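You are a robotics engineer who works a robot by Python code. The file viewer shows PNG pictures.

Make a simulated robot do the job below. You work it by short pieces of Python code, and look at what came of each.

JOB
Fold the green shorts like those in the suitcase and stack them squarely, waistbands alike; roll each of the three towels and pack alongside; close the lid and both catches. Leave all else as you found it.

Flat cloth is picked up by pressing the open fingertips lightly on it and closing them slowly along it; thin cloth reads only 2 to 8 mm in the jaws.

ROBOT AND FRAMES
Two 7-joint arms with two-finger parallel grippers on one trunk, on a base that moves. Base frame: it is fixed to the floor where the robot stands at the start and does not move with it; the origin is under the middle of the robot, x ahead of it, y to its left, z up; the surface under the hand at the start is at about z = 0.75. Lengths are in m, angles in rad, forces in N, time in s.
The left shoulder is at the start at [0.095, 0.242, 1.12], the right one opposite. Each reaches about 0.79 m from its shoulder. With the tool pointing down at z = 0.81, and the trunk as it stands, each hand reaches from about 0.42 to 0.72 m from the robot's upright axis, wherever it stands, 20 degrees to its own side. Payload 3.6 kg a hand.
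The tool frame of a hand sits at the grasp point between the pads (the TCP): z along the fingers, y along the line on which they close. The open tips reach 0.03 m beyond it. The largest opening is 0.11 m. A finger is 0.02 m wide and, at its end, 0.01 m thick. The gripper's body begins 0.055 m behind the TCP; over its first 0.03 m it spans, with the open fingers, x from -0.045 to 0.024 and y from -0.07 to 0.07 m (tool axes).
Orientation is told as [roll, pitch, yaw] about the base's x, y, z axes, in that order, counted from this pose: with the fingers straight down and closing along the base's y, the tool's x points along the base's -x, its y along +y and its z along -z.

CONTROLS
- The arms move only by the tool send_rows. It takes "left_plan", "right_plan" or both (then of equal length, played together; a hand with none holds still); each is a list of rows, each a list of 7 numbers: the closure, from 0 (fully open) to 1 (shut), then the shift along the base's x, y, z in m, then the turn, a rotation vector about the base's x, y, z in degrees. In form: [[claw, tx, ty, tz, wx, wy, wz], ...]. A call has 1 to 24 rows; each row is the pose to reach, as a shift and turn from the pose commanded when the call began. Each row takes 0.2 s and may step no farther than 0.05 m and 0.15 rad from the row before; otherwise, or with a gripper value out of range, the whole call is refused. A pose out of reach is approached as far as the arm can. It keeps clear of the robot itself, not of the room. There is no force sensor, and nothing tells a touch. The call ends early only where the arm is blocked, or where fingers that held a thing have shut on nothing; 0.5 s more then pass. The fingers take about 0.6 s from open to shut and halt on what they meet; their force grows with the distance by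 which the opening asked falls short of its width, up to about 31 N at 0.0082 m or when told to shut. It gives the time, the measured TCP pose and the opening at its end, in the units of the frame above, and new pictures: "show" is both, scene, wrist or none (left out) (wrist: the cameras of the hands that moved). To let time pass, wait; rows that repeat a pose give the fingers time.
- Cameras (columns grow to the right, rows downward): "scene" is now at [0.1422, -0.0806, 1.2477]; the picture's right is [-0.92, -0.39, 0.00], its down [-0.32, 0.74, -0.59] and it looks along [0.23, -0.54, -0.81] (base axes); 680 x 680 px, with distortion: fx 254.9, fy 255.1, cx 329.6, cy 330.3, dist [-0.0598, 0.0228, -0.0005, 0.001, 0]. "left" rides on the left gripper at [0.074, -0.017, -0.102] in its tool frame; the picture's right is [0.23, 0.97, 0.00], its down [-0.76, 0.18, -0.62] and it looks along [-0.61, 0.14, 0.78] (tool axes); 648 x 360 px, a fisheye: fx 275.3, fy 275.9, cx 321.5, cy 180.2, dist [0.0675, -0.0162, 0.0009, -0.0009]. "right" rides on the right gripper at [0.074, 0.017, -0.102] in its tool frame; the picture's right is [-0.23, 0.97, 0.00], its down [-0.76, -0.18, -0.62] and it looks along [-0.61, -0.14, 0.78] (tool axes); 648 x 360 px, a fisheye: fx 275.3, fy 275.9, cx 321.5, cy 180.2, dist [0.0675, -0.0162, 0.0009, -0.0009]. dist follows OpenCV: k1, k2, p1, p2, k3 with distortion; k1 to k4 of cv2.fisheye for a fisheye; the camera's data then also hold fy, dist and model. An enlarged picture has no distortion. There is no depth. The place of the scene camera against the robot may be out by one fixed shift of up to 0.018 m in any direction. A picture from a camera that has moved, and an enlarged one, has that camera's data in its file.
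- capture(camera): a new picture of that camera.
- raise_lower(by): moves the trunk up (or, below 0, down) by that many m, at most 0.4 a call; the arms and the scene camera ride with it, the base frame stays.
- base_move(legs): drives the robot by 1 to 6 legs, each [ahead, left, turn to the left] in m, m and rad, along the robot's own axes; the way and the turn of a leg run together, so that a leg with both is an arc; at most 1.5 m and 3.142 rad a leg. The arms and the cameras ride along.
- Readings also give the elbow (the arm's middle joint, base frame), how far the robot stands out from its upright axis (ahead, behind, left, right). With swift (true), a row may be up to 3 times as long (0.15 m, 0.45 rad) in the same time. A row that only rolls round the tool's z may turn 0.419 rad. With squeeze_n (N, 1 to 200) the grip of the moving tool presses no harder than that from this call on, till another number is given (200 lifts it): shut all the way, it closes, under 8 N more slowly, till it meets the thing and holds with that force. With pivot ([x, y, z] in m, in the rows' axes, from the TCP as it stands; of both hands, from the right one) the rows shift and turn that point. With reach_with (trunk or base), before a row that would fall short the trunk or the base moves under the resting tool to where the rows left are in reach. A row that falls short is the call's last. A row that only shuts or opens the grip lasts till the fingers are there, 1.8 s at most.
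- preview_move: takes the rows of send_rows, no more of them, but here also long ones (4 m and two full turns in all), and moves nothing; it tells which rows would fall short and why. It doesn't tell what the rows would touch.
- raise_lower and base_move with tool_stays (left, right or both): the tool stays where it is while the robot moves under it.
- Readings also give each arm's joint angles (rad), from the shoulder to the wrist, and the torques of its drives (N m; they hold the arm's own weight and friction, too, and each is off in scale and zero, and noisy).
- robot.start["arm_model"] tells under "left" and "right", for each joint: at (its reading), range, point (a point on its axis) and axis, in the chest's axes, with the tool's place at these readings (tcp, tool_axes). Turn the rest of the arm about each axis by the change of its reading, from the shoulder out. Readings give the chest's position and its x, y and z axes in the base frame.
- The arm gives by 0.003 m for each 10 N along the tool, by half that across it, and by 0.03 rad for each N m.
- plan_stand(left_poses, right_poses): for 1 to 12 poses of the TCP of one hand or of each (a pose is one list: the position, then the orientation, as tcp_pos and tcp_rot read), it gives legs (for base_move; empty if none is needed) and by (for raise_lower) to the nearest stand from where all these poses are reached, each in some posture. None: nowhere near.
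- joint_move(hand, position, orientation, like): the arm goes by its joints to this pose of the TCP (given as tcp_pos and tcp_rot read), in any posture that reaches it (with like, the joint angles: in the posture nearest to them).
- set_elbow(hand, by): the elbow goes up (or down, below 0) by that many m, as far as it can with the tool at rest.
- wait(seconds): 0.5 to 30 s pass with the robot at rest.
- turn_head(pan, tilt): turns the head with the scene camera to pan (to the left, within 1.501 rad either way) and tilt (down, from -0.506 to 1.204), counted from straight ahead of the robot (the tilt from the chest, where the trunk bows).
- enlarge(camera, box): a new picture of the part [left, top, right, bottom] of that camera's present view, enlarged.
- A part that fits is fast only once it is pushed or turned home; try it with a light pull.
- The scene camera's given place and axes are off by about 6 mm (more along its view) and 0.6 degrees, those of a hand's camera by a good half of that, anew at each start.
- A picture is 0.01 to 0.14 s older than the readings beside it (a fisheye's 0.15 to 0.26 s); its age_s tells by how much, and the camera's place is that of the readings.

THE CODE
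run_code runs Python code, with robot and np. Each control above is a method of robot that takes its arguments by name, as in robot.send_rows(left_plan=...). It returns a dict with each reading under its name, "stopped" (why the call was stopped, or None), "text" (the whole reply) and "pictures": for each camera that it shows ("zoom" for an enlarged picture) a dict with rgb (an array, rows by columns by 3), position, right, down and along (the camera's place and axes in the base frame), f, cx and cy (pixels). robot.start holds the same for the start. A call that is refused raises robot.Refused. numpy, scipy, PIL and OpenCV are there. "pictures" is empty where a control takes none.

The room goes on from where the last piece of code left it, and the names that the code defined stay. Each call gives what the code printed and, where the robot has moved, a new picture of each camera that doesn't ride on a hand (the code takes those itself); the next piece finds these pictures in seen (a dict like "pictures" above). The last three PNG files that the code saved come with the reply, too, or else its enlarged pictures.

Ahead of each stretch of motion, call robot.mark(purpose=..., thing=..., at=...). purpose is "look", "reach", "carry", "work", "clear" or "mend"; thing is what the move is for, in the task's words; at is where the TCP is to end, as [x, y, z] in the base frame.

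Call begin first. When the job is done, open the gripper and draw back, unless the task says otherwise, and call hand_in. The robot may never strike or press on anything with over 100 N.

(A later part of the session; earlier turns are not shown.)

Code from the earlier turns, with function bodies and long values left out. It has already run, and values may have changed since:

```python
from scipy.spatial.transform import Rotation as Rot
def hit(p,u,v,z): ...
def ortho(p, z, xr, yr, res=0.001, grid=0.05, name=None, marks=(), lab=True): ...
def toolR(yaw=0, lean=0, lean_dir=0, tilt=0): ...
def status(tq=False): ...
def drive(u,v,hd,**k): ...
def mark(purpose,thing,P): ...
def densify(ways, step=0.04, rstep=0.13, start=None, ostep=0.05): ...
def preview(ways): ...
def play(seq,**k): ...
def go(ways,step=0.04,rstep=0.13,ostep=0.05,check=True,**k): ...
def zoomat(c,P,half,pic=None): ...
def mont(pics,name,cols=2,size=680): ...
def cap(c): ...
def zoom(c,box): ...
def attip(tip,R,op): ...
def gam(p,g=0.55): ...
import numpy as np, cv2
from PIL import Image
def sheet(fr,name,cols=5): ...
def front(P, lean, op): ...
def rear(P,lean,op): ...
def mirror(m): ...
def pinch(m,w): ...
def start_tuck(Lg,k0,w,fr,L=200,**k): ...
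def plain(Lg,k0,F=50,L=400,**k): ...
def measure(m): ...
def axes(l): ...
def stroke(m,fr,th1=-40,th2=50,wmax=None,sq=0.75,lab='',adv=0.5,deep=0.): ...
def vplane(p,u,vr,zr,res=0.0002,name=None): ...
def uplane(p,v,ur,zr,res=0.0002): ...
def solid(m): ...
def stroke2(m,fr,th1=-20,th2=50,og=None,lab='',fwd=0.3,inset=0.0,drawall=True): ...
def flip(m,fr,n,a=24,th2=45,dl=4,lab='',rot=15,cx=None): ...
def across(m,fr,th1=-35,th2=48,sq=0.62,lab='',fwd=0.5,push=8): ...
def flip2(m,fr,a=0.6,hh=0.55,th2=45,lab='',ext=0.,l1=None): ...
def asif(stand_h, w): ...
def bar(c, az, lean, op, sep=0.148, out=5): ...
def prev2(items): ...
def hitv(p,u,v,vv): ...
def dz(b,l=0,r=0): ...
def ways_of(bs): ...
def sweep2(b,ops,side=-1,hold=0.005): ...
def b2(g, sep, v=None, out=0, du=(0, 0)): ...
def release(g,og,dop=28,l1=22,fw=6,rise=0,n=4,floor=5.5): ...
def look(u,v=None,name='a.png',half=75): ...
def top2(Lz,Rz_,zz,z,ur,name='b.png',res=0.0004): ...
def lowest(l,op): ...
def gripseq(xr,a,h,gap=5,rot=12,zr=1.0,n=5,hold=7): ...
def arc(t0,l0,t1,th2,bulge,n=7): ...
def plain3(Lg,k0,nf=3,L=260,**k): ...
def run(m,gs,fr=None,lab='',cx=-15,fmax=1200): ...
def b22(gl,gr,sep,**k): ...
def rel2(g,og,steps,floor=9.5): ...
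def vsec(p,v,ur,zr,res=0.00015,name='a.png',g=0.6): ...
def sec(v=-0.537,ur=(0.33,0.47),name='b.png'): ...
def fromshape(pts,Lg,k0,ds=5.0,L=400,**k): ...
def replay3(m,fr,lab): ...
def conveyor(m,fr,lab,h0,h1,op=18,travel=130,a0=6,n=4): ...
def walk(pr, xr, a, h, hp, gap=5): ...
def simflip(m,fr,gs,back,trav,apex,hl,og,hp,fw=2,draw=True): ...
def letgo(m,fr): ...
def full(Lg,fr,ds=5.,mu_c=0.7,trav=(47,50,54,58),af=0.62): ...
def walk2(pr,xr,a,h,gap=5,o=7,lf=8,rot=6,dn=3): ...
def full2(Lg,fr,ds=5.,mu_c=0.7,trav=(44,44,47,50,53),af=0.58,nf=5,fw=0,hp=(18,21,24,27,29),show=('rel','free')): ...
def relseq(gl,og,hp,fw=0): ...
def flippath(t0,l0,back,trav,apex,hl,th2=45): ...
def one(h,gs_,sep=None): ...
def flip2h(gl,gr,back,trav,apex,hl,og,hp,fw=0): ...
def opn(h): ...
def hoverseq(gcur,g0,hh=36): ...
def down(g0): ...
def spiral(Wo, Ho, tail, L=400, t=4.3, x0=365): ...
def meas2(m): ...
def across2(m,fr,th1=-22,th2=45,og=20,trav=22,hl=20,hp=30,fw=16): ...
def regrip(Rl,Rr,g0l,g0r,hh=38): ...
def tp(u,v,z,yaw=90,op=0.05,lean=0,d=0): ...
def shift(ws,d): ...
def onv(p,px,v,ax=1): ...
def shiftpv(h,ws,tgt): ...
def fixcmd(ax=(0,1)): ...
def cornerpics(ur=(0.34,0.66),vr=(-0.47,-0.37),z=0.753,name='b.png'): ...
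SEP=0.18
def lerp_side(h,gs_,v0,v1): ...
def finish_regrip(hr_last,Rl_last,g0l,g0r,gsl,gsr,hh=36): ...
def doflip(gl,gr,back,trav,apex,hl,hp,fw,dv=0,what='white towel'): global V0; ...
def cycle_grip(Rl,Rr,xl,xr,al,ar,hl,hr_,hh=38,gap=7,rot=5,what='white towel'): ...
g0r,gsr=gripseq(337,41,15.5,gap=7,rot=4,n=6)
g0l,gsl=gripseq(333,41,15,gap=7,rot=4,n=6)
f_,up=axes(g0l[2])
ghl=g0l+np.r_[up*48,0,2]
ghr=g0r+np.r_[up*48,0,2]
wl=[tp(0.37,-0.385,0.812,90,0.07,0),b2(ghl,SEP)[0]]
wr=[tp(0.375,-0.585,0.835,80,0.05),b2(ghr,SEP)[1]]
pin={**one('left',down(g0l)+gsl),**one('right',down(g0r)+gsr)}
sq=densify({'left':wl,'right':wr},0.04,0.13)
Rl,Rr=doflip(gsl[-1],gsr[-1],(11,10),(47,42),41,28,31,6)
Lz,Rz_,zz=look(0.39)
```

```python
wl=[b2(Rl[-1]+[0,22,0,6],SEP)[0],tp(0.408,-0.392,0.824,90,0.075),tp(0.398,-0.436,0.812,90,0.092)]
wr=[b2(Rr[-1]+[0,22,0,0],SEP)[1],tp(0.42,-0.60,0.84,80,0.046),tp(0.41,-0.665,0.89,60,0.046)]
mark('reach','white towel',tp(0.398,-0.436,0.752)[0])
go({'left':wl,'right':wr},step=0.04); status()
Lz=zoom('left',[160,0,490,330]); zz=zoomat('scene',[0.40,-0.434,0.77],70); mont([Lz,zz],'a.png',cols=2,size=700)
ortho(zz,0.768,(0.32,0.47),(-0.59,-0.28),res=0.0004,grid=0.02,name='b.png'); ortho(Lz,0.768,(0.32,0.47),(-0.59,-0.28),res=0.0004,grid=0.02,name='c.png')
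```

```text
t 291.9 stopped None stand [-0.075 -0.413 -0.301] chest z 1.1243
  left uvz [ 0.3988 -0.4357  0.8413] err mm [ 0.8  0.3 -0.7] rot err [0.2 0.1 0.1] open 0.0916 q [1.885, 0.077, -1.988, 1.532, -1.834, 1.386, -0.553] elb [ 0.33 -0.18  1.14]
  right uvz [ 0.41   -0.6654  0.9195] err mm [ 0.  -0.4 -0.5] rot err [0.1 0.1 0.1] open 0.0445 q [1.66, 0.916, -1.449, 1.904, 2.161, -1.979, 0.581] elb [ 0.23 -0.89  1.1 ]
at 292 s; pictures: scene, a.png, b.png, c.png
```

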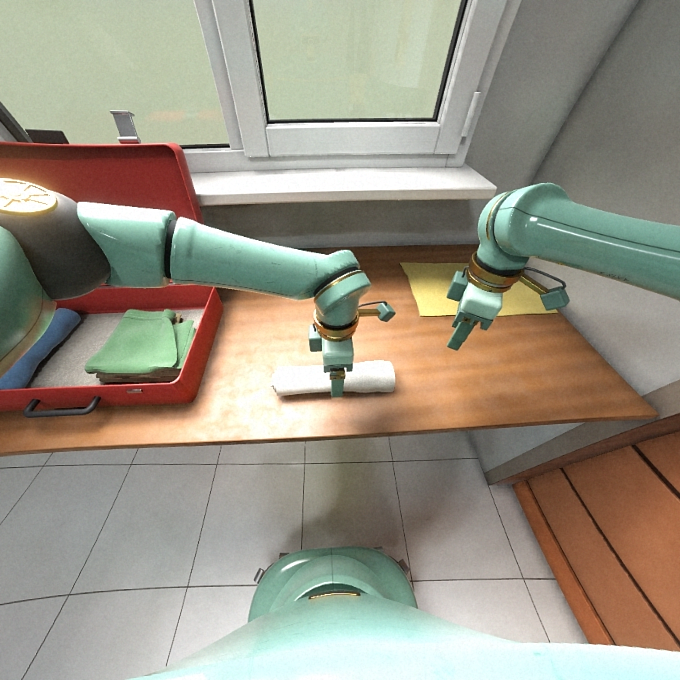

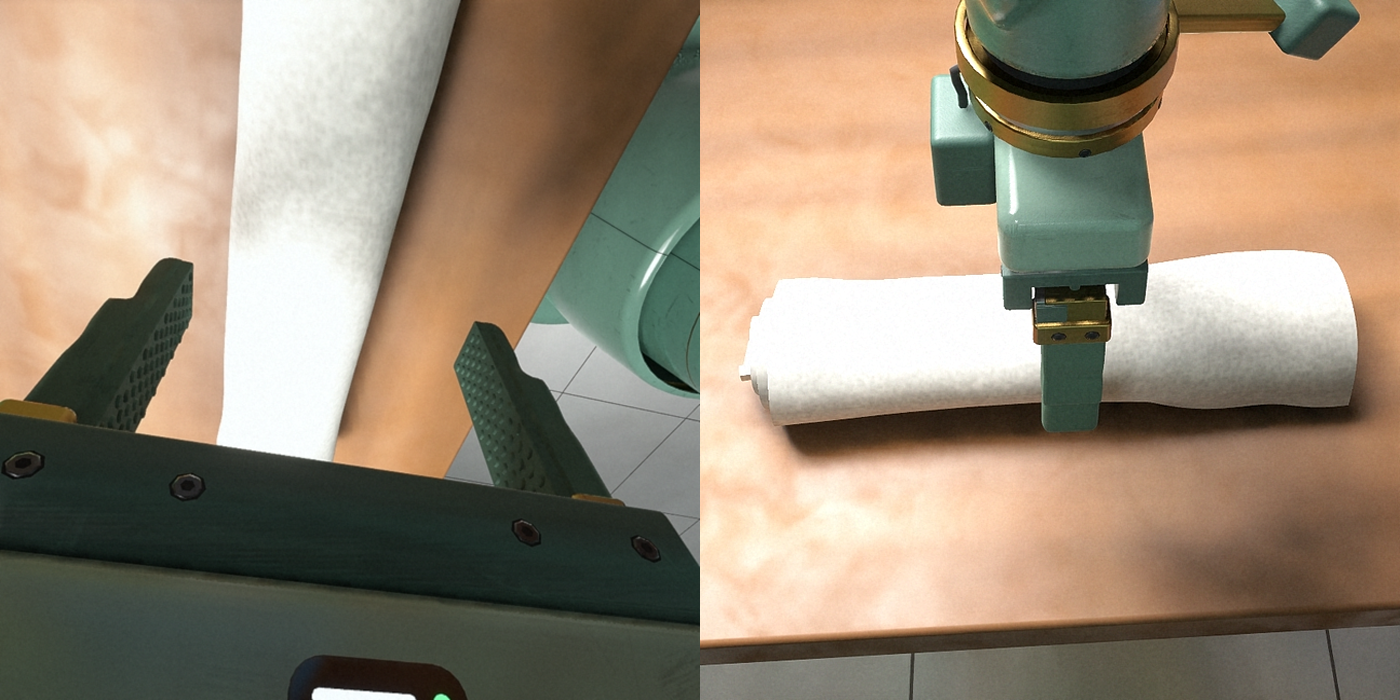

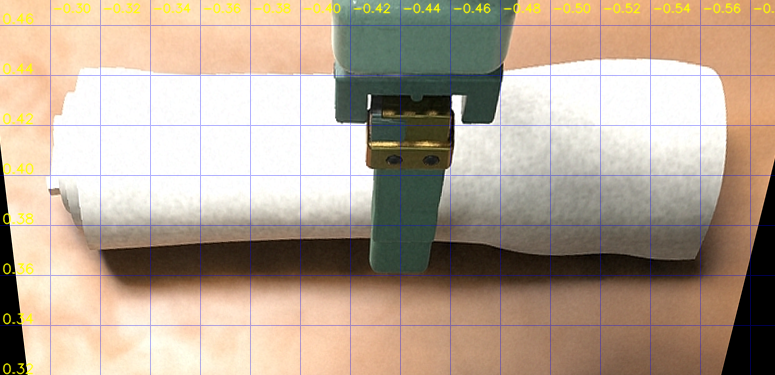

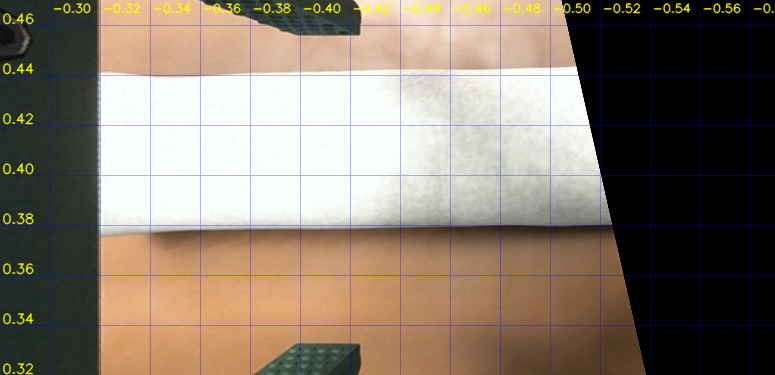

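```python
def pickroll(u,v,yaw,what):
    gp=tp(u,v,0.7515,yaw,0.085); mark('reach',what,gp[0])
    seqL=[tp(u,v,0.785,yaw,0.09),gp]+[(gp[0],gp[1],o) for o in (0.068,0.052,0.038,0.026,0.017,0.017)]
    play({'left':seqL}); status()
    mark('carry',what,tp(0.51,0.22,0.763)[0])
    go({'left':[tp(u,v,0.79,yaw,0.017),tp(0.415,-0.41,0.85,75,0.017),tp(0.46,-0.30,0.90,30,0.017)]},step=0.035); status()
pickroll(0.408,-0.433,90.5,'white towel')
zz=zoomat('scene',[0.46,-0.30,0.92],110); Lz=zoom('left',[160,0,490,330]); mont([Lz,zz],'a.png',cols=2,size=700)
```

```text
t 295.2 stopped None stand [-0.075 -0.413 -0.301] chest z 1.1243
  left uvz [ 0.4087 -0.4317  0.7822] err mm [0.7 1.3 0.7] rot err [-0.   0.1  0. ] open 0.0241 q [1.761, 0.049, -2.04, 1.419, -1.88, 1.3, -0.562] elb [ 0.33 -0.19  1.1 ]
  right uvz [ 0.4099 -0.6652  0.9192] err mm [-0.1 -0.2 -0.8] rot err [-0.   0.2  0.2] open 0.0445 q [1.66, 0.913, -1.45, 1.901, 2.162, -1.981, 0.581] elb [ 0.22 -0.89  1.1 ]
t 298.1 stopped None stand [-0.075 -0.413 -0.301] chest z 1.1243
  left uvz [ 0.4601 -0.2993  0.9299] err mm [ 0.1  0.7 -0.1] rot err [0.2 0.2 0.2] open 0.0203 q [2.119, 0.408, -2.053, 1.587, -1.676, 1.477, -1.99] elb [ 0.3  -0.07  1.21]
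  right uvz [ 0.4101 -0.6653  0.9192] err mm [ 0.1 -0.3 -0.8] rot err [-0.   0.2  0.2] open 0.0445 q [1.662, 0.915, -1.45, 1.901, 2.162, -1.981, 0.581] elb [ 0.22 -0.89  1.1 ]
at 299 s; pictures: scene, a.png
```

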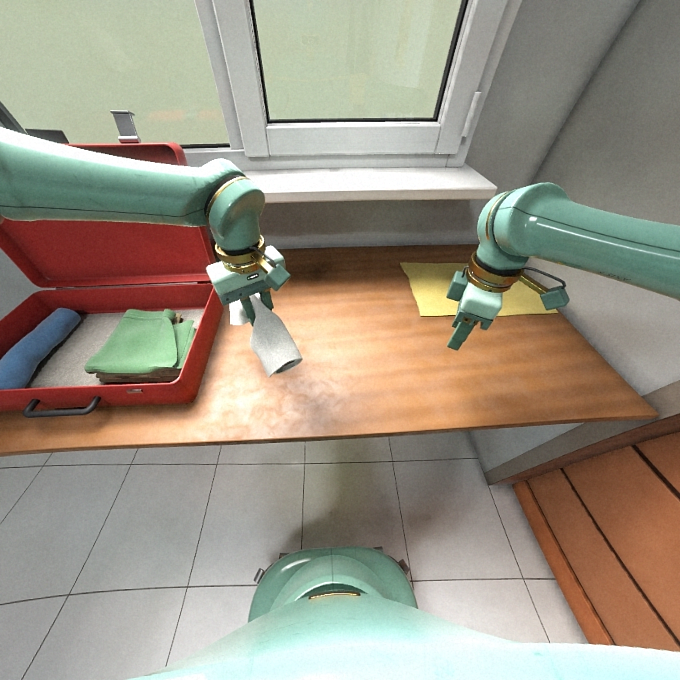

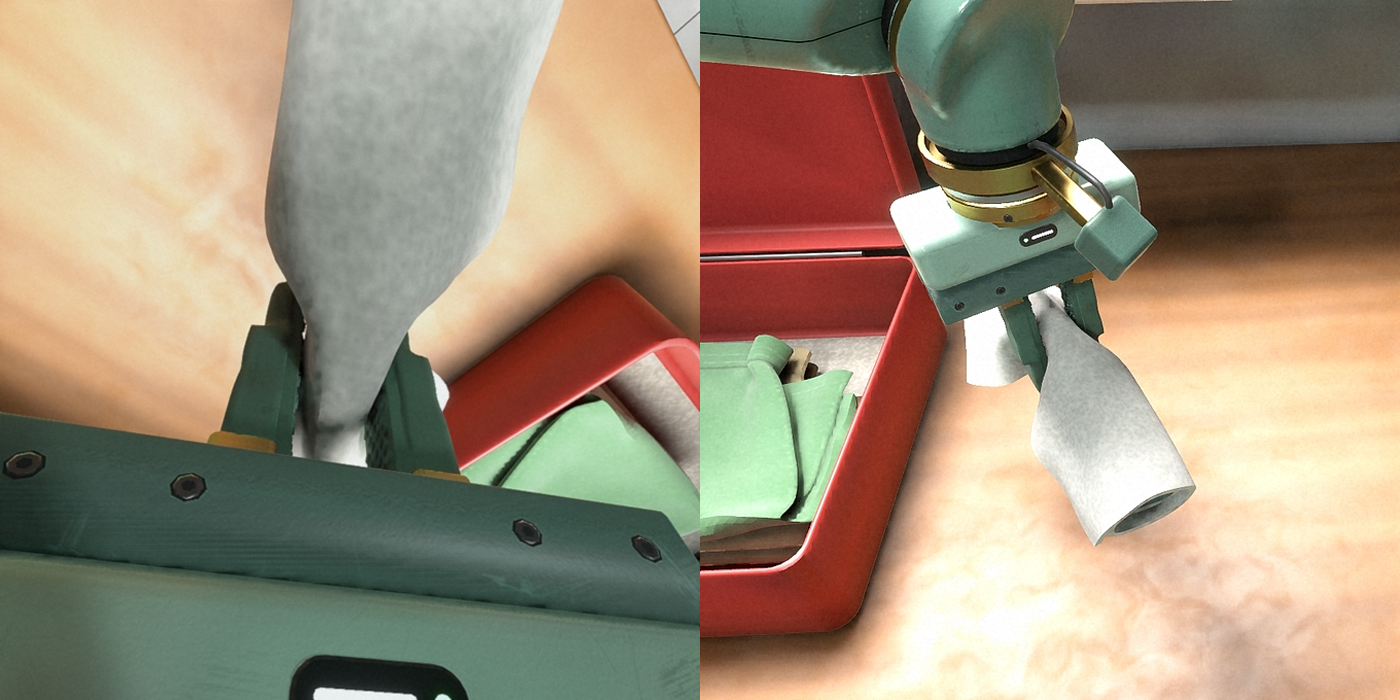

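```python
drive(-0.035,-0.10,0); status()
o=0.017
place=[tp(0.508,0.11,0.90,12,o),tp(0.511,0.195,0.885,0,o),tp(0.511,0.202,0.845,0,o)]
go({'left':place}); status()
zz=zoomat('scene',[0.515,0.22,0.81],105); Lz=cap('left'); mont([zz],'a.png',cols=1,size=800); Image.fromarray(Lz['rgb']).resize((1296,720)).save('b.png')
ortho(zz,0.775,(0.35,0.68),(0.06,0.36),res=0.0005,grid=0.02,name='c.png')
```

```text
t 301.3 stopped None stand [-0.038 -0.102  0.33 ] chest z 1.1242
  left uvz [0.4995 0.0174 0.9292] err mm [0. 0. 0.] rot err [0. 0. 0.] open 0.0203 q [2.117, 0.407, -2.053, 1.583, -1.676, 1.477, -1.997] elb [0.34 0.24 1.21]
  right uvz [ 0.4506 -0.3488  0.9194] err mm [0. 0. 0.] rot err [0. 0. 0.] open 0.0445 q [1.66, 0.913, -1.45, 1.901, 2.162, -1.981, 0.579] elb [ 0.27 -0.57  1.1 ]
t 303.6 stopped None stand [-0.038 -0.102  0.33 ] chest z 1.1243
  left uvz [0.5107 0.2015 0.8748] err mm [-0.3 -0.5 -0.2] rot err [-0.2 -0.1 -0. ] open 0.0202 q [2.082, 0.792, -2.203, 1.58, -1.735, 1.37, -2.857] elb [0.28 0.35 1.17]
  right uvz [ 0.45   -0.3496  0.9196] err mm [-0.5 -0.8  0.2] rot err [ 0. -0.  0.] open 0.0445 q [1.662, 0.913, -1.45, 1.901, 2.162, -1.983, 0.579] elb [ 0.27 -0.57  1.1 ]
at 304 s; pictures: scene, a.png, b.png, c.png
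```

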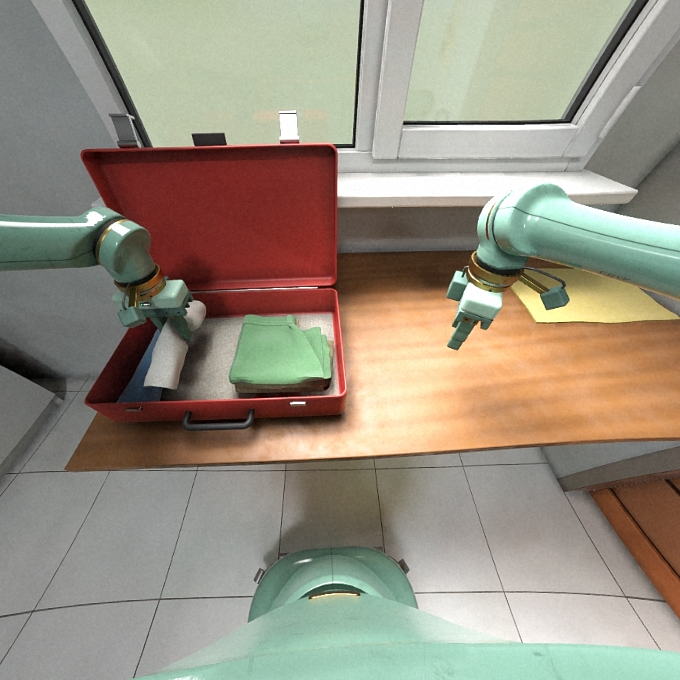

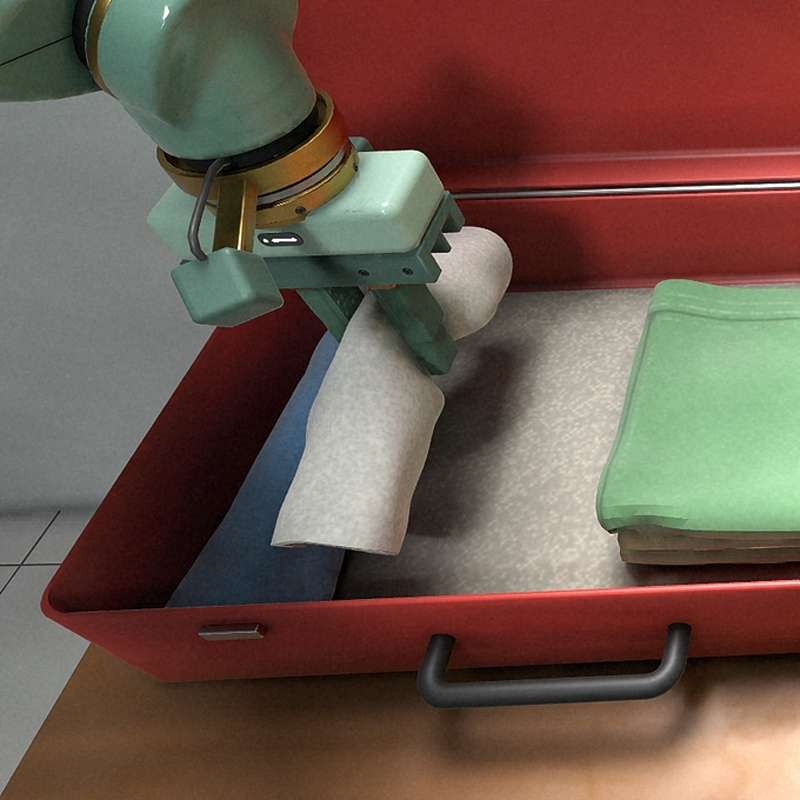

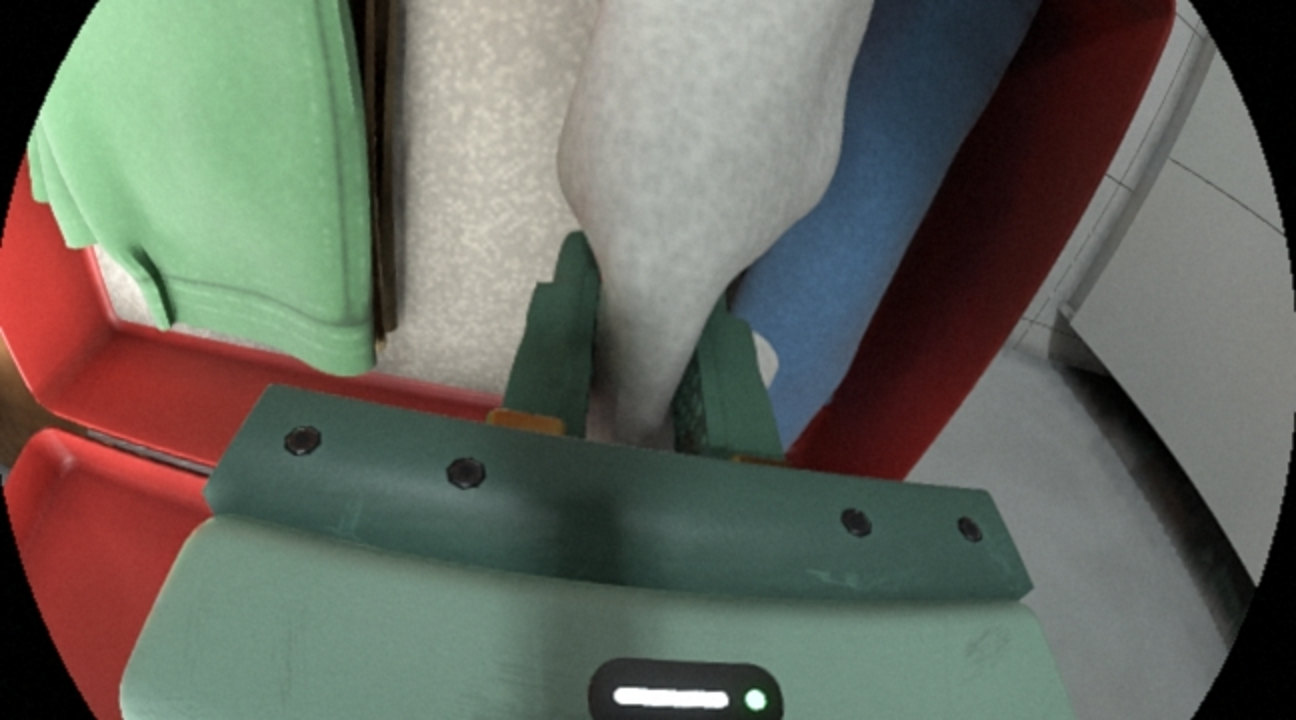

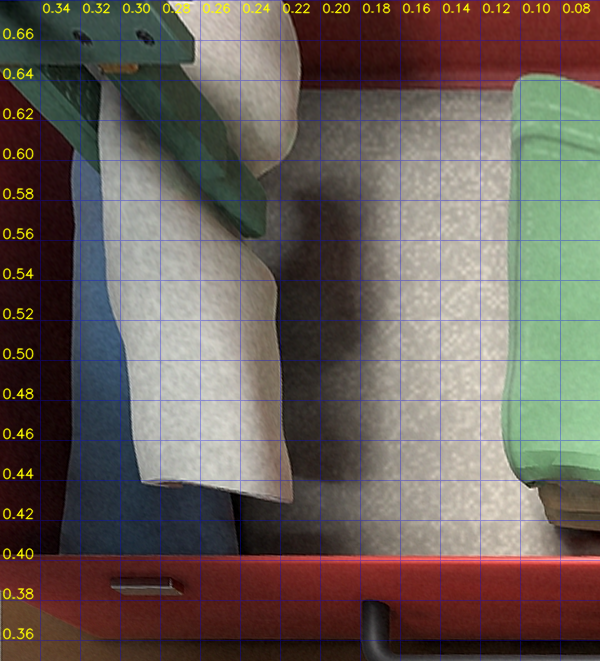

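```python
for px in[(335,548),(275,546),(398,553),(495,240),(505,265)]:
    print(px,np.round(onv(zz,np.array(px)*680/800,0.202),3),np.round(hit(zz,px[0]*680/800,px[1]*680/800,0.86),3))
zf=zoomat('scene',[0.64,0.2,0.85],35); Image.fromarray(gam(zf) if isinstance(gam(zf),np.ndarray) else gam(zf)['rgb']).save('a.png')
```

```text
(335, 548) [0.396 0.202 0.842] [0.386 0.189 0.86 ]
(275, 546) [0.377 0.202 0.88 ] [0.389 0.218 0.86 ]
(398, 553) [0.419 0.202 0.793] [0.382 0.159 0.86 ]
(495, 240) [0.642 0.202 0.819] [0.597 0.174 0.86 ]
(505, 265) [0.639 0.202 0.799] [0.575 0.162 0.86 ]
at 304 s; pictures: a.png
```

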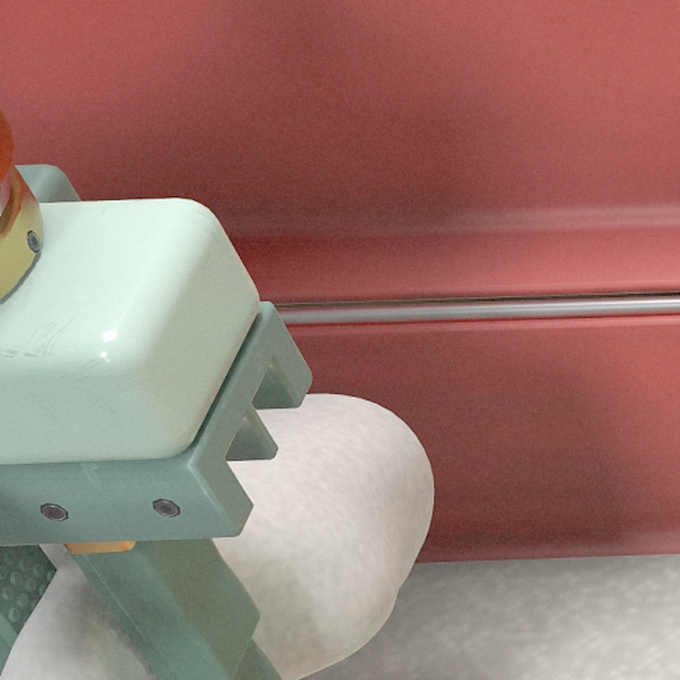

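```python
def setroll(U,va,vb,what):
    o=0.017
    place=[tp(U,va+0.002,0.822,0,o),tp(U,va,0.797,0,o),tp(U,va+0.003,0.781,0,o),tp(U,va+(vb-va)*0.45,0.770,0,o),tp(U,vb-0.004,0.763,0,o),tp(U,vb,0.762,0,o)]
    play({'left':place}); status()
    z1=zoomat('scene',[0.515,vb,0.79],100); return z1
def letroll(U,vb,what,end):
    mark('clear',what,end[0])
    vl=vb+0.0100
    rel=[tp(U,vl+d-op/2,0.762,0,op) for op,d in((0.032,0.002),(0.050,0.006),(0.066,0.009))]
    c=vl+0.009-0.033
    up_=[tp(U,c,0.785,0,0.068),tp(U,c,0.82,0,0.068),tp(U-0.01,c-0.014,0.86,3,0.06),tp(U-0.02,c-0.05,0.885,10,0.05),end]
    play({'left':rel+up_}); status()
z1=setroll(0.511,0.197,0.230,'white towel'); mont([z1],'a.png',cols=1,size=800)
```

```text
t 306.5 stopped None stand [-0.038 -0.102  0.215] chest z 1.1243
  left uvz [0.5108 0.2298 0.7928] err mm [-0.2 -0.2  0.8] rot err [-0.1 -0.1 -0.1] open 0.0202 q [1.887, 0.796, -2.201, 1.463, -1.751, 1.208, -2.876] elb [0.29 0.35 1.13]
  right uvz [ 0.4501 -0.3497  0.9194] err mm [-0.5 -0.9  0. ] rot err [ 0. -0.  0.] open 0.0445 q [1.66, 0.913, -1.45, 1.901, 2.162, -1.983, 0.579] elb [ 0.27 -0.57  1.1 ]
at 307 s; pictures: scene, a.png
```

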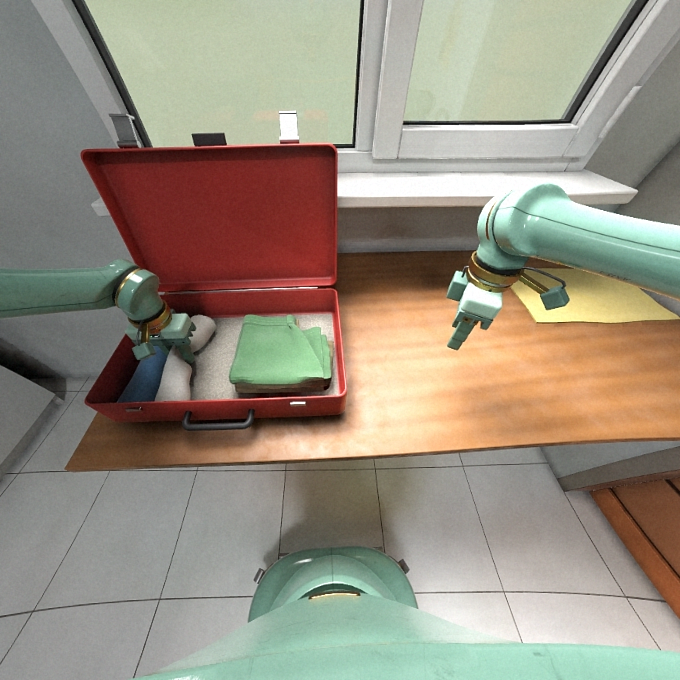

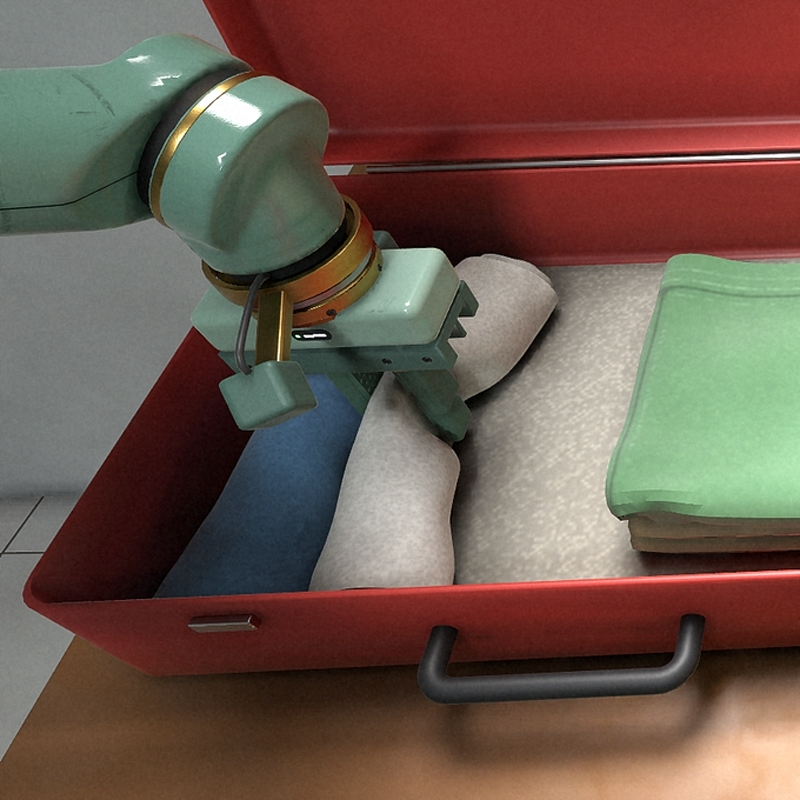

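```python
letroll(0.511,0.230,'white towel',tp(0.48,0.115,0.895,17,0.045))
zz=zoomat('scene',[0.515,0.2,0.79],105); Lz=cap('left'); mont([zz],'a.png',cols=1,size=800); Image.fromarray(Lz['rgb']).resize((1296,720)).save('b.png')
ortho(Lz,0.778,(0.35,0.68),(0.04,0.36),res=0.0005,grid=0.02,name='c.png')
```

```text
Traceback (most recent call last):
  File "code161", line 1, in <module>
    letroll(0.511,0.230,'white towel',tp(0.48,0.115,0.895,17,0.045))
    ~~~~~~~^^^^^^^^^^^^^^^^^^^^^^^^^^^^^^^^^^^^^^^^^^^^^^^^^^^^^^^^^
  File "code160", line 12, in letroll
    play({'left':rel+up_}); status()
    ~~~~^^^^^^^^^^^^^^^^^^
Refused: row 8 steps farther than a row can; nothing moved
at 307 s; pictures: scene
```

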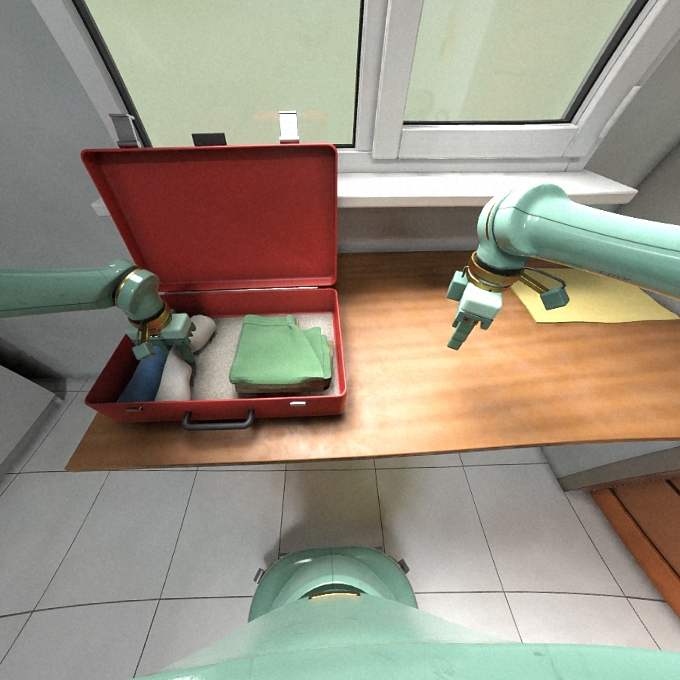

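```python
letroll(0.511,0.230,'white towel',tp(0.482,0.125,0.895,17,0.045))
zz=zoomat('scene',[0.515,0.2,0.79],105); Lz=cap('left'); mont([zz],'a.png',cols=1,size=800); Image.fromarray(Lz['rgb']).resize((1296,720)).save('b.png')
ortho(Lz,0.778,(0.35,0.68),(0.04,0.36),res=0.0005,grid=0.02,name='c.png')
```

```text
t 308.6 stopped None stand [-0.038 -0.102  0.33 ] chest z 1.1245
  left uvz [0.4813 0.1249 0.9263] err mm [-0.7 -0.1  1.3] rot err [ 0.1 -0.2  0.2] open 0.0448 q [2.18, 0.712, -2.135, 1.759, -1.744, 1.466, -2.346] elb [0.29 0.32 1.2 ]
  right uvz [ 0.45   -0.3495  0.9195] err mm [-0.6 -0.8  0.1] rot err [ 0. -0.  0.] open 0.0445 q [1.66, 0.913, -1.45, 1.899, 2.161, -1.981, 0.579] elb [ 0.27 -0.57  1.1 ]
at 309 s; pictures: scene, a.png, b.png, c.png
```

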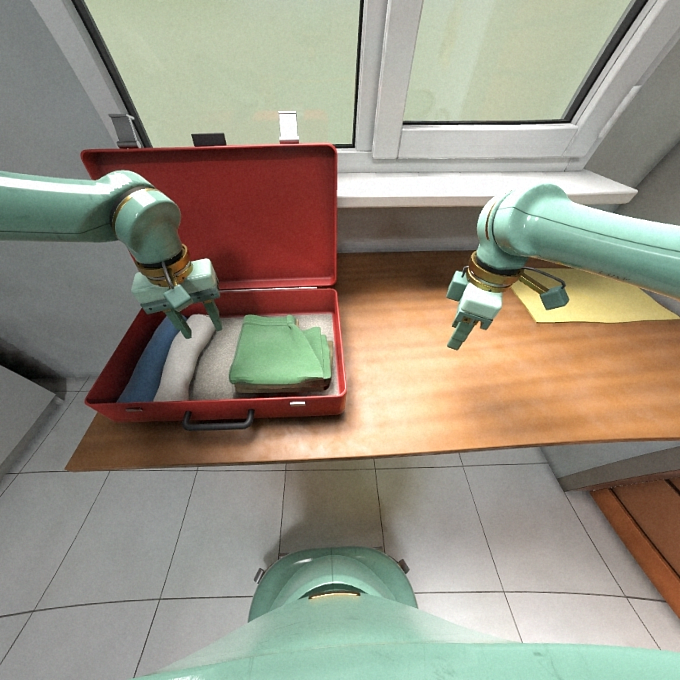

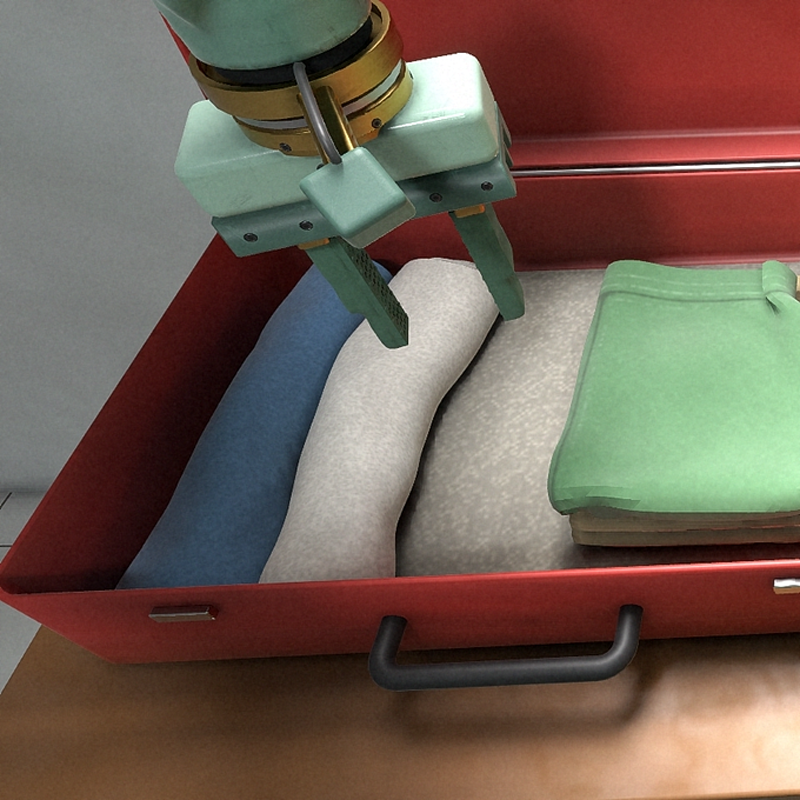

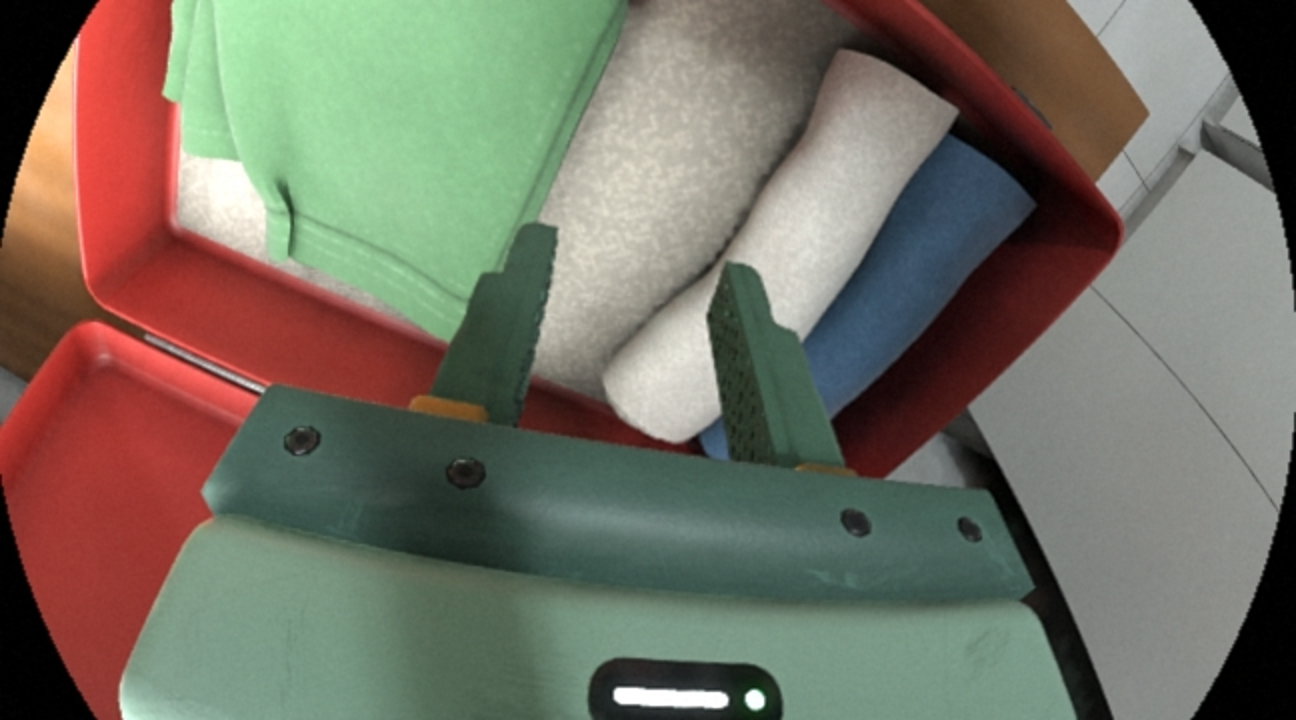

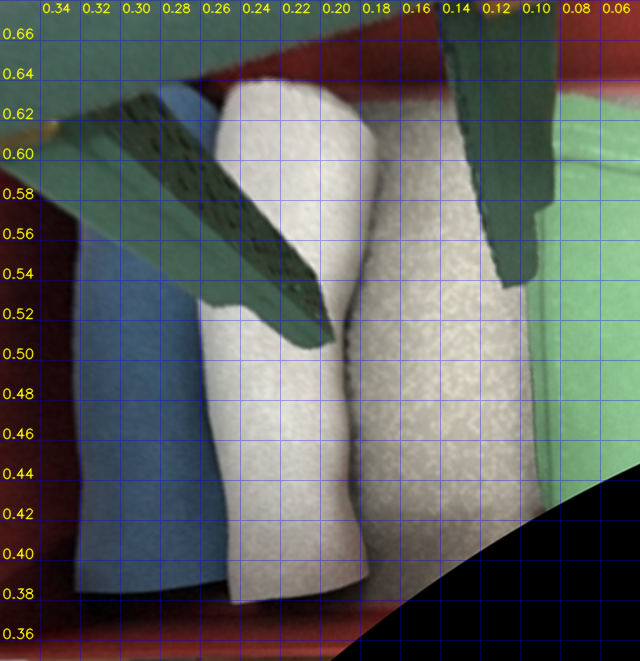

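```python
for su in(-0.075,-0.065,-0.055):
    for ln in(0,4,7):
        R=Rot.from_euler('y',-ln,degrees=True).as_matrix()@bar([0,0,0],-90,-3,0.036,out=0)[1][1]
        w=[attip(np.array([0.56,-0.69,0.82]),R,0.04),attip(np.array([0.613,-0.718,0.7495]),R,0.036)]
        print(su,ln,np.round(R[:,2],2),shiftpv('right',w,(su,-0.415))[:110])
zy=zoomat('scene',[0.72,-0.85,0.75],70); ortho(zy,0.753,(0.55,0.9),(-1.12,-0.64),res=0.0006,grid=0.02,name='a.png')
```

```text
-0.075 0 [ 0.   -0.05 -1.  ] right hand would fall short: row 2 (row 2: the arm is stretched; short by 0.018 m and 0.0 rad; the last pose i
-0.075 4 [ 0.07 -0.05 -1.  ] every row is in reach
-0.075 7 [ 0.12 -0.05 -0.99] every row is in reach
-0.065 0 [ 0.   -0.05 -1.  ] right hand would fall short: row 2 (row 2: the arm is stretched; short by 0.005 m and 0.0 rad; the last pose i
-0.065 4 [ 0.07 -0.05 -1.  ] every row is in reach
-0.065 7 [ 0.12 -0.05 -0.99] every row is in reach
-0.055 0 [ 0.   -0.05 -1.  ] every row is in reach
-0.055 4 [ 0.07 -0.05 -1.  ] every row is in reach
-0.055 7 [ 0.12 -0.05 -0.99] every row is in reach
at 309 s; pictures: scene, a.png
```

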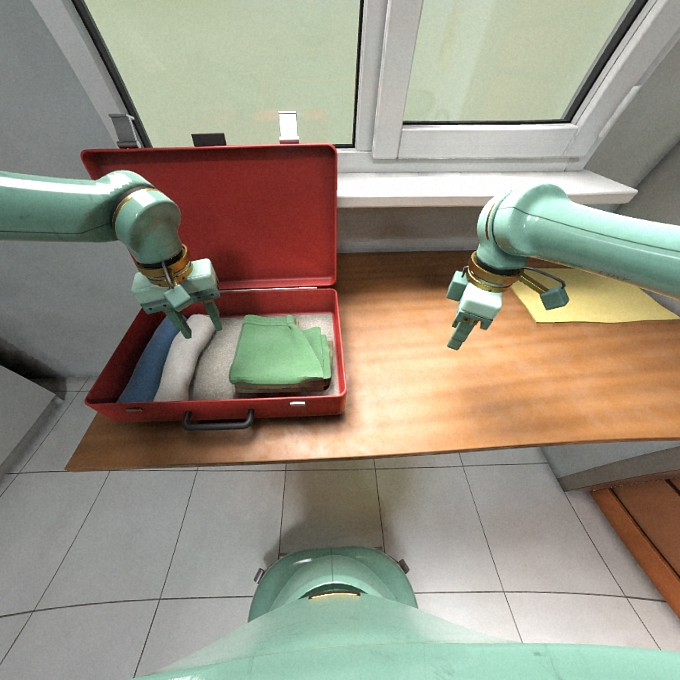

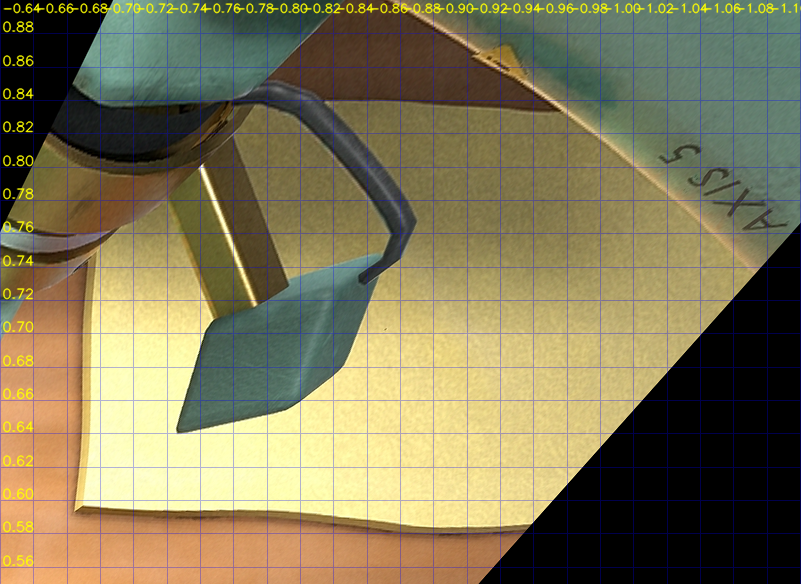

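```python
mark('reach','yellow towel',[0.617,-0.70,0.78])
drive(-0.073,-0.415,0); robot.wait(0.5) if False else None; status()
Ry=Rot.from_euler('y',-5,degrees=True).as_matrix()@bar([0,0,0],-92,-3,0.036,out=0)[1][1]
ty=np.array([0.617,-0.702,0.7495])
w=[attip(np.array([0.52,-0.68,0.86]),toolR(28,0,0),0.04),attip(ty+[-0.006,0.002,0.042],Ry,0.038)]
go({'right':w},step=0.04); status()
p=zoom('right',[160,0,490,330]); ortho(p,0.753,(0.56,0.72),(-0.76,-0.65),res=0.0002,grid=0.01,name='b.png')
zy=zoomat('scene',[0.72,-0.85,0.75],70); ortho(zy,0.753,(0.55,0.9),(-1.12,-0.64),res=0.0006,grid=0.02,name='a.png')
```

```text
t 311.0 stopped None stand [-0.075 -0.411 -0.301] chest z 1.1243
  left uvz [ 0.4467 -0.186   0.9261] err mm [0. 0. 0.] rot err [0. 0. 0.] open 0.0448 q [2.18, 0.714, -2.133, 1.758, -1.742, 1.464, -2.353] elb [0.26 0.02 1.2 ]
  right uvz [ 0.4135 -0.6606  0.9195] err mm [0. 0. 0.] rot err [0. 0. 0.] open 0.0445 q [1.66, 0.913, -1.45, 1.899, 2.161, -1.981, 0.579] elb [ 0.23 -0.88  1.1 ]
t 313.7 stopped None stand [-0.075 -0.411 -0.301] chest z 1.1242
  left uvz [ 0.4469 -0.1858  0.926 ] err mm [ 0.2  0.3 -0.1] rot err [0. 0. 0.] open 0.0448 q [2.178, 0.714, -2.133, 1.758, -1.742, 1.464, -2.353] elb [0.26 0.02 1.2 ]
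  right uvz [ 0.6087 -0.6984  0.8211] err mm [ 0.2  0.  -0.2] rot err [0.1 0.  0.3] open 0.0383 q [1.559, 0.374, -1.461, 0.66, 1.831, -1.621, 0.813] elb [ 0.31 -0.74  1.06]
at 314 s; pictures: scene, b.png, a.png
```

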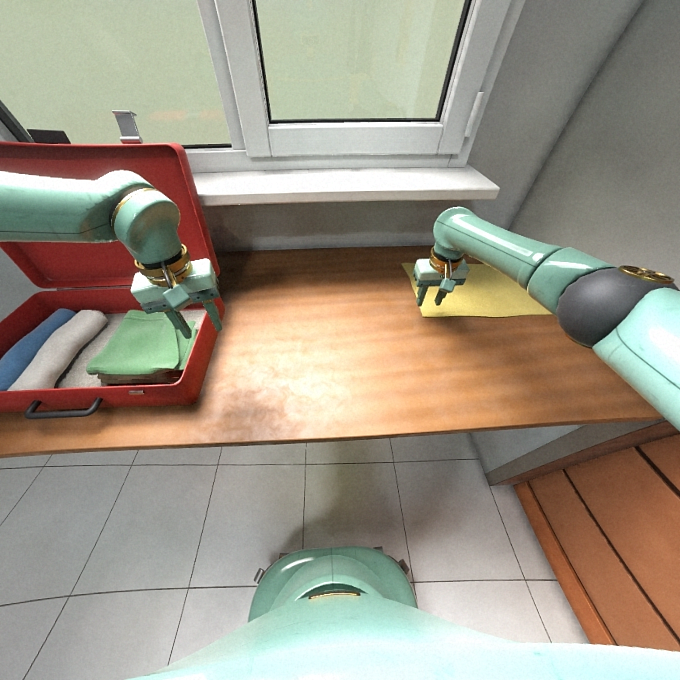

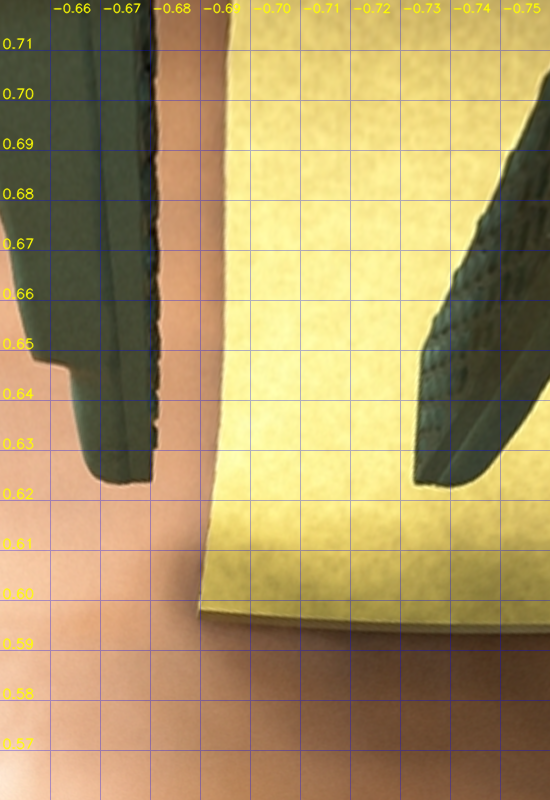

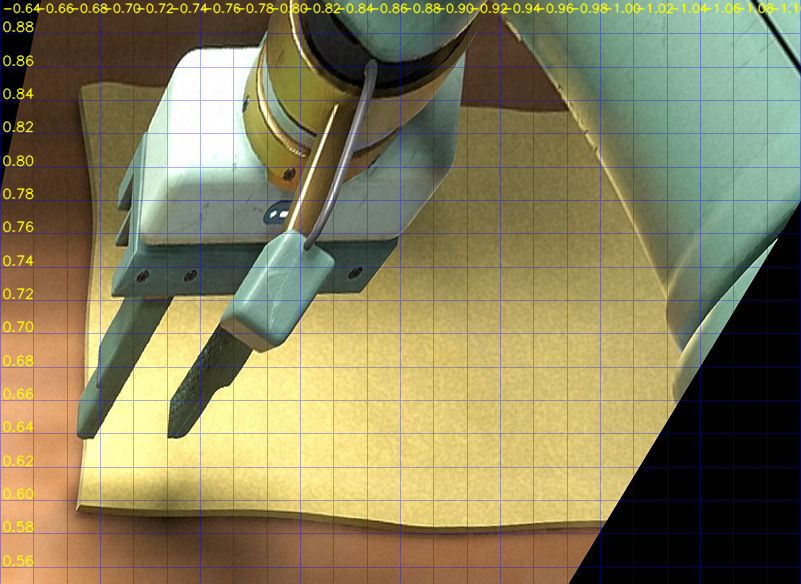

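```python
ty=np.array([0.620,-0.7065,0.7500]); gp=attip(ty,Ry,0.036)
ops=[0.030,0.024,0.018,0.013,0,0]
sw=[(gp[0]-gp[1][:,1]*(0.036-max(o,0.005))/2,gp[1],o) for o in ops]
seq=[attip(ty+[-0.002,0.001,0.014],Ry,0.036),gp]
dr=[attip(np.array([0.60,-0.70,0.757]),Ry,0),attip(np.array([0.47,-0.555,0.757]),bar([0,0,0],-86,-3,0,out=0)[1][1],0),attip(np.array([0.338,-0.41,0.756]),bar([0,0,0],-81,-3,0,out=0)[1][1],0)]
print(preview({'right':seq+sw+dr}))
play({'right':seq}); status(); play({'right':sw}); status()
Rz_=zoom('right',[190,10,450,270]); mont([Rz_],'a.png',cols=1,size=600)
```

```text
every row is in reach
t 314.7 stopped None stand [-0.075 -0.411 -0.186] chest z 1.1247
  left uvz [ 0.4458 -0.1851  0.9258] err mm [-0.9  0.9 -0.3] rot err [0. 0. 0.] open 0.0448 q [2.178, 0.714, -2.133, 1.758, -1.742, 1.463, -2.353] elb [0.26 0.02 1.2 ]
  right uvz [ 0.6159 -0.7039  0.7849] err mm [-1.6  1.1  5.1] rot err [-0.2 -0.2 -0.2] open 0.0355 q [1.517, 0.183, -1.426, 0.248, 1.787, -1.496, 0.552] elb [ 0.32 -0.68  1.04]
t 316.2 stopped None stand [-0.075 -0.411 -0.301] chest z 1.125
  left uvz [ 0.446  -0.1851  0.926 ] err mm [-0.7  0.9 -0.1] rot err [0. 0. 0.] open 0.0448 q [2.176, 0.714, -2.133, 1.756, -1.742, 1.463, -2.353] elb [0.26 0.02 1.2 ]
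  right uvz [ 0.6154 -0.7187  0.7856] err mm [-1.4  1.7  5. ] rot err [-0.3 -0.3  0. ] open 0.0043 q [1.511, 0.199, -1.356, 0.23, 1.73, -1.499, 0.515] elb [ 0.32 -0.69  1.04]
at 316 s; pictures: scene, a.png
```

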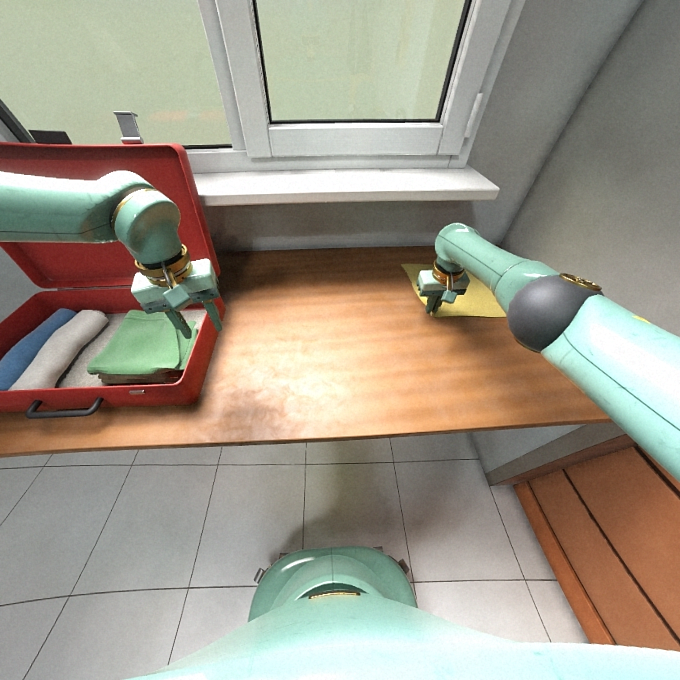

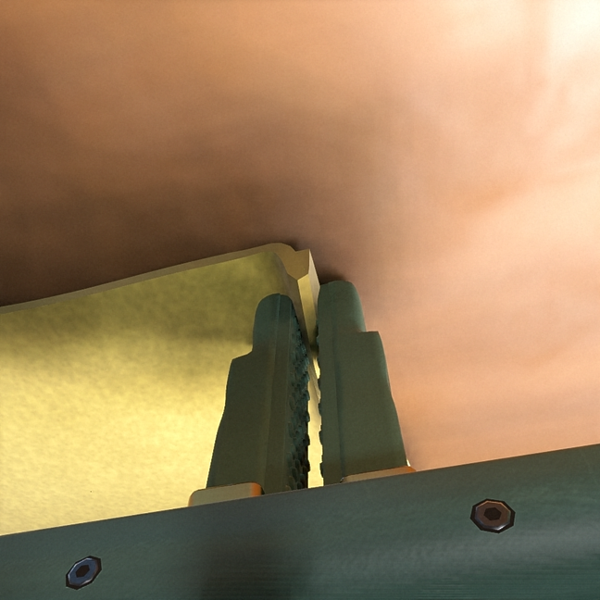

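```python
dr=[attip(np.array([0.60,-0.70,0.759]),Ry,0),attip(np.array([0.47,-0.555,0.757]),bar([0,0,0],-86,-3,0,out=0)[1][1],0),attip(np.array([0.338,-0.41,0.756]),bar([0,0,0],-81,-3,0,out=0)[1][1],0)]
RL=bar([0,0,0],-81,-3,0,out=0)[0][1]
wl=[attip(np.array([0.45,-0.195,0.893]),toolR(16,0,0),0.044),attip(np.array([0.49,-0.27,0.87]),toolR(12,0,0),0.04),attip(np.array([0.535,-0.36,0.80]),RL,0.038)]
mark('carry','yellow towel',dr[-1][0])
go({'left':wl,'right':dr},step=0.035); status()
zy=zoomat('scene',[0.50,-0.55,0.75],120); ortho(zy,0.753,(0.28,0.72),(-0.85,-0.30),res=0.0006,grid=0.02,name='a.png')
p=zoom('left',[160,0,490,330]); ortho(p,0.753,(0.44,0.60),(-0.44,-0.32),res=0.0002,grid=0.01,name='b.png')
```

```text
t 319.3 stopped None stand [-0.075 -0.411 -0.301] chest z 1.1242
  left uvz [ 0.5345 -0.3586  0.8304] err mm [-0.3 -0.2  0.4] rot err [ 0.2 -0.1 -0.1] open 0.0389 q [1.806, 0.105, -2.021, 1.007, -1.663, 1.379, -2.538] elb [ 0.33 -0.16  1.12]
  right uvz [ 0.338  -0.4084  0.7864] err mm [0.2 0.  0.4] rot err [-0.3 -0.2 -0.3] open 0.0043 q [1.395, 0.192, -1.611, 1.737, 1.785, -1.925, 2.03] elb [ 0.3  -0.68  1.  ]
at 319 s; pictures: scene, a.png, b.png
```

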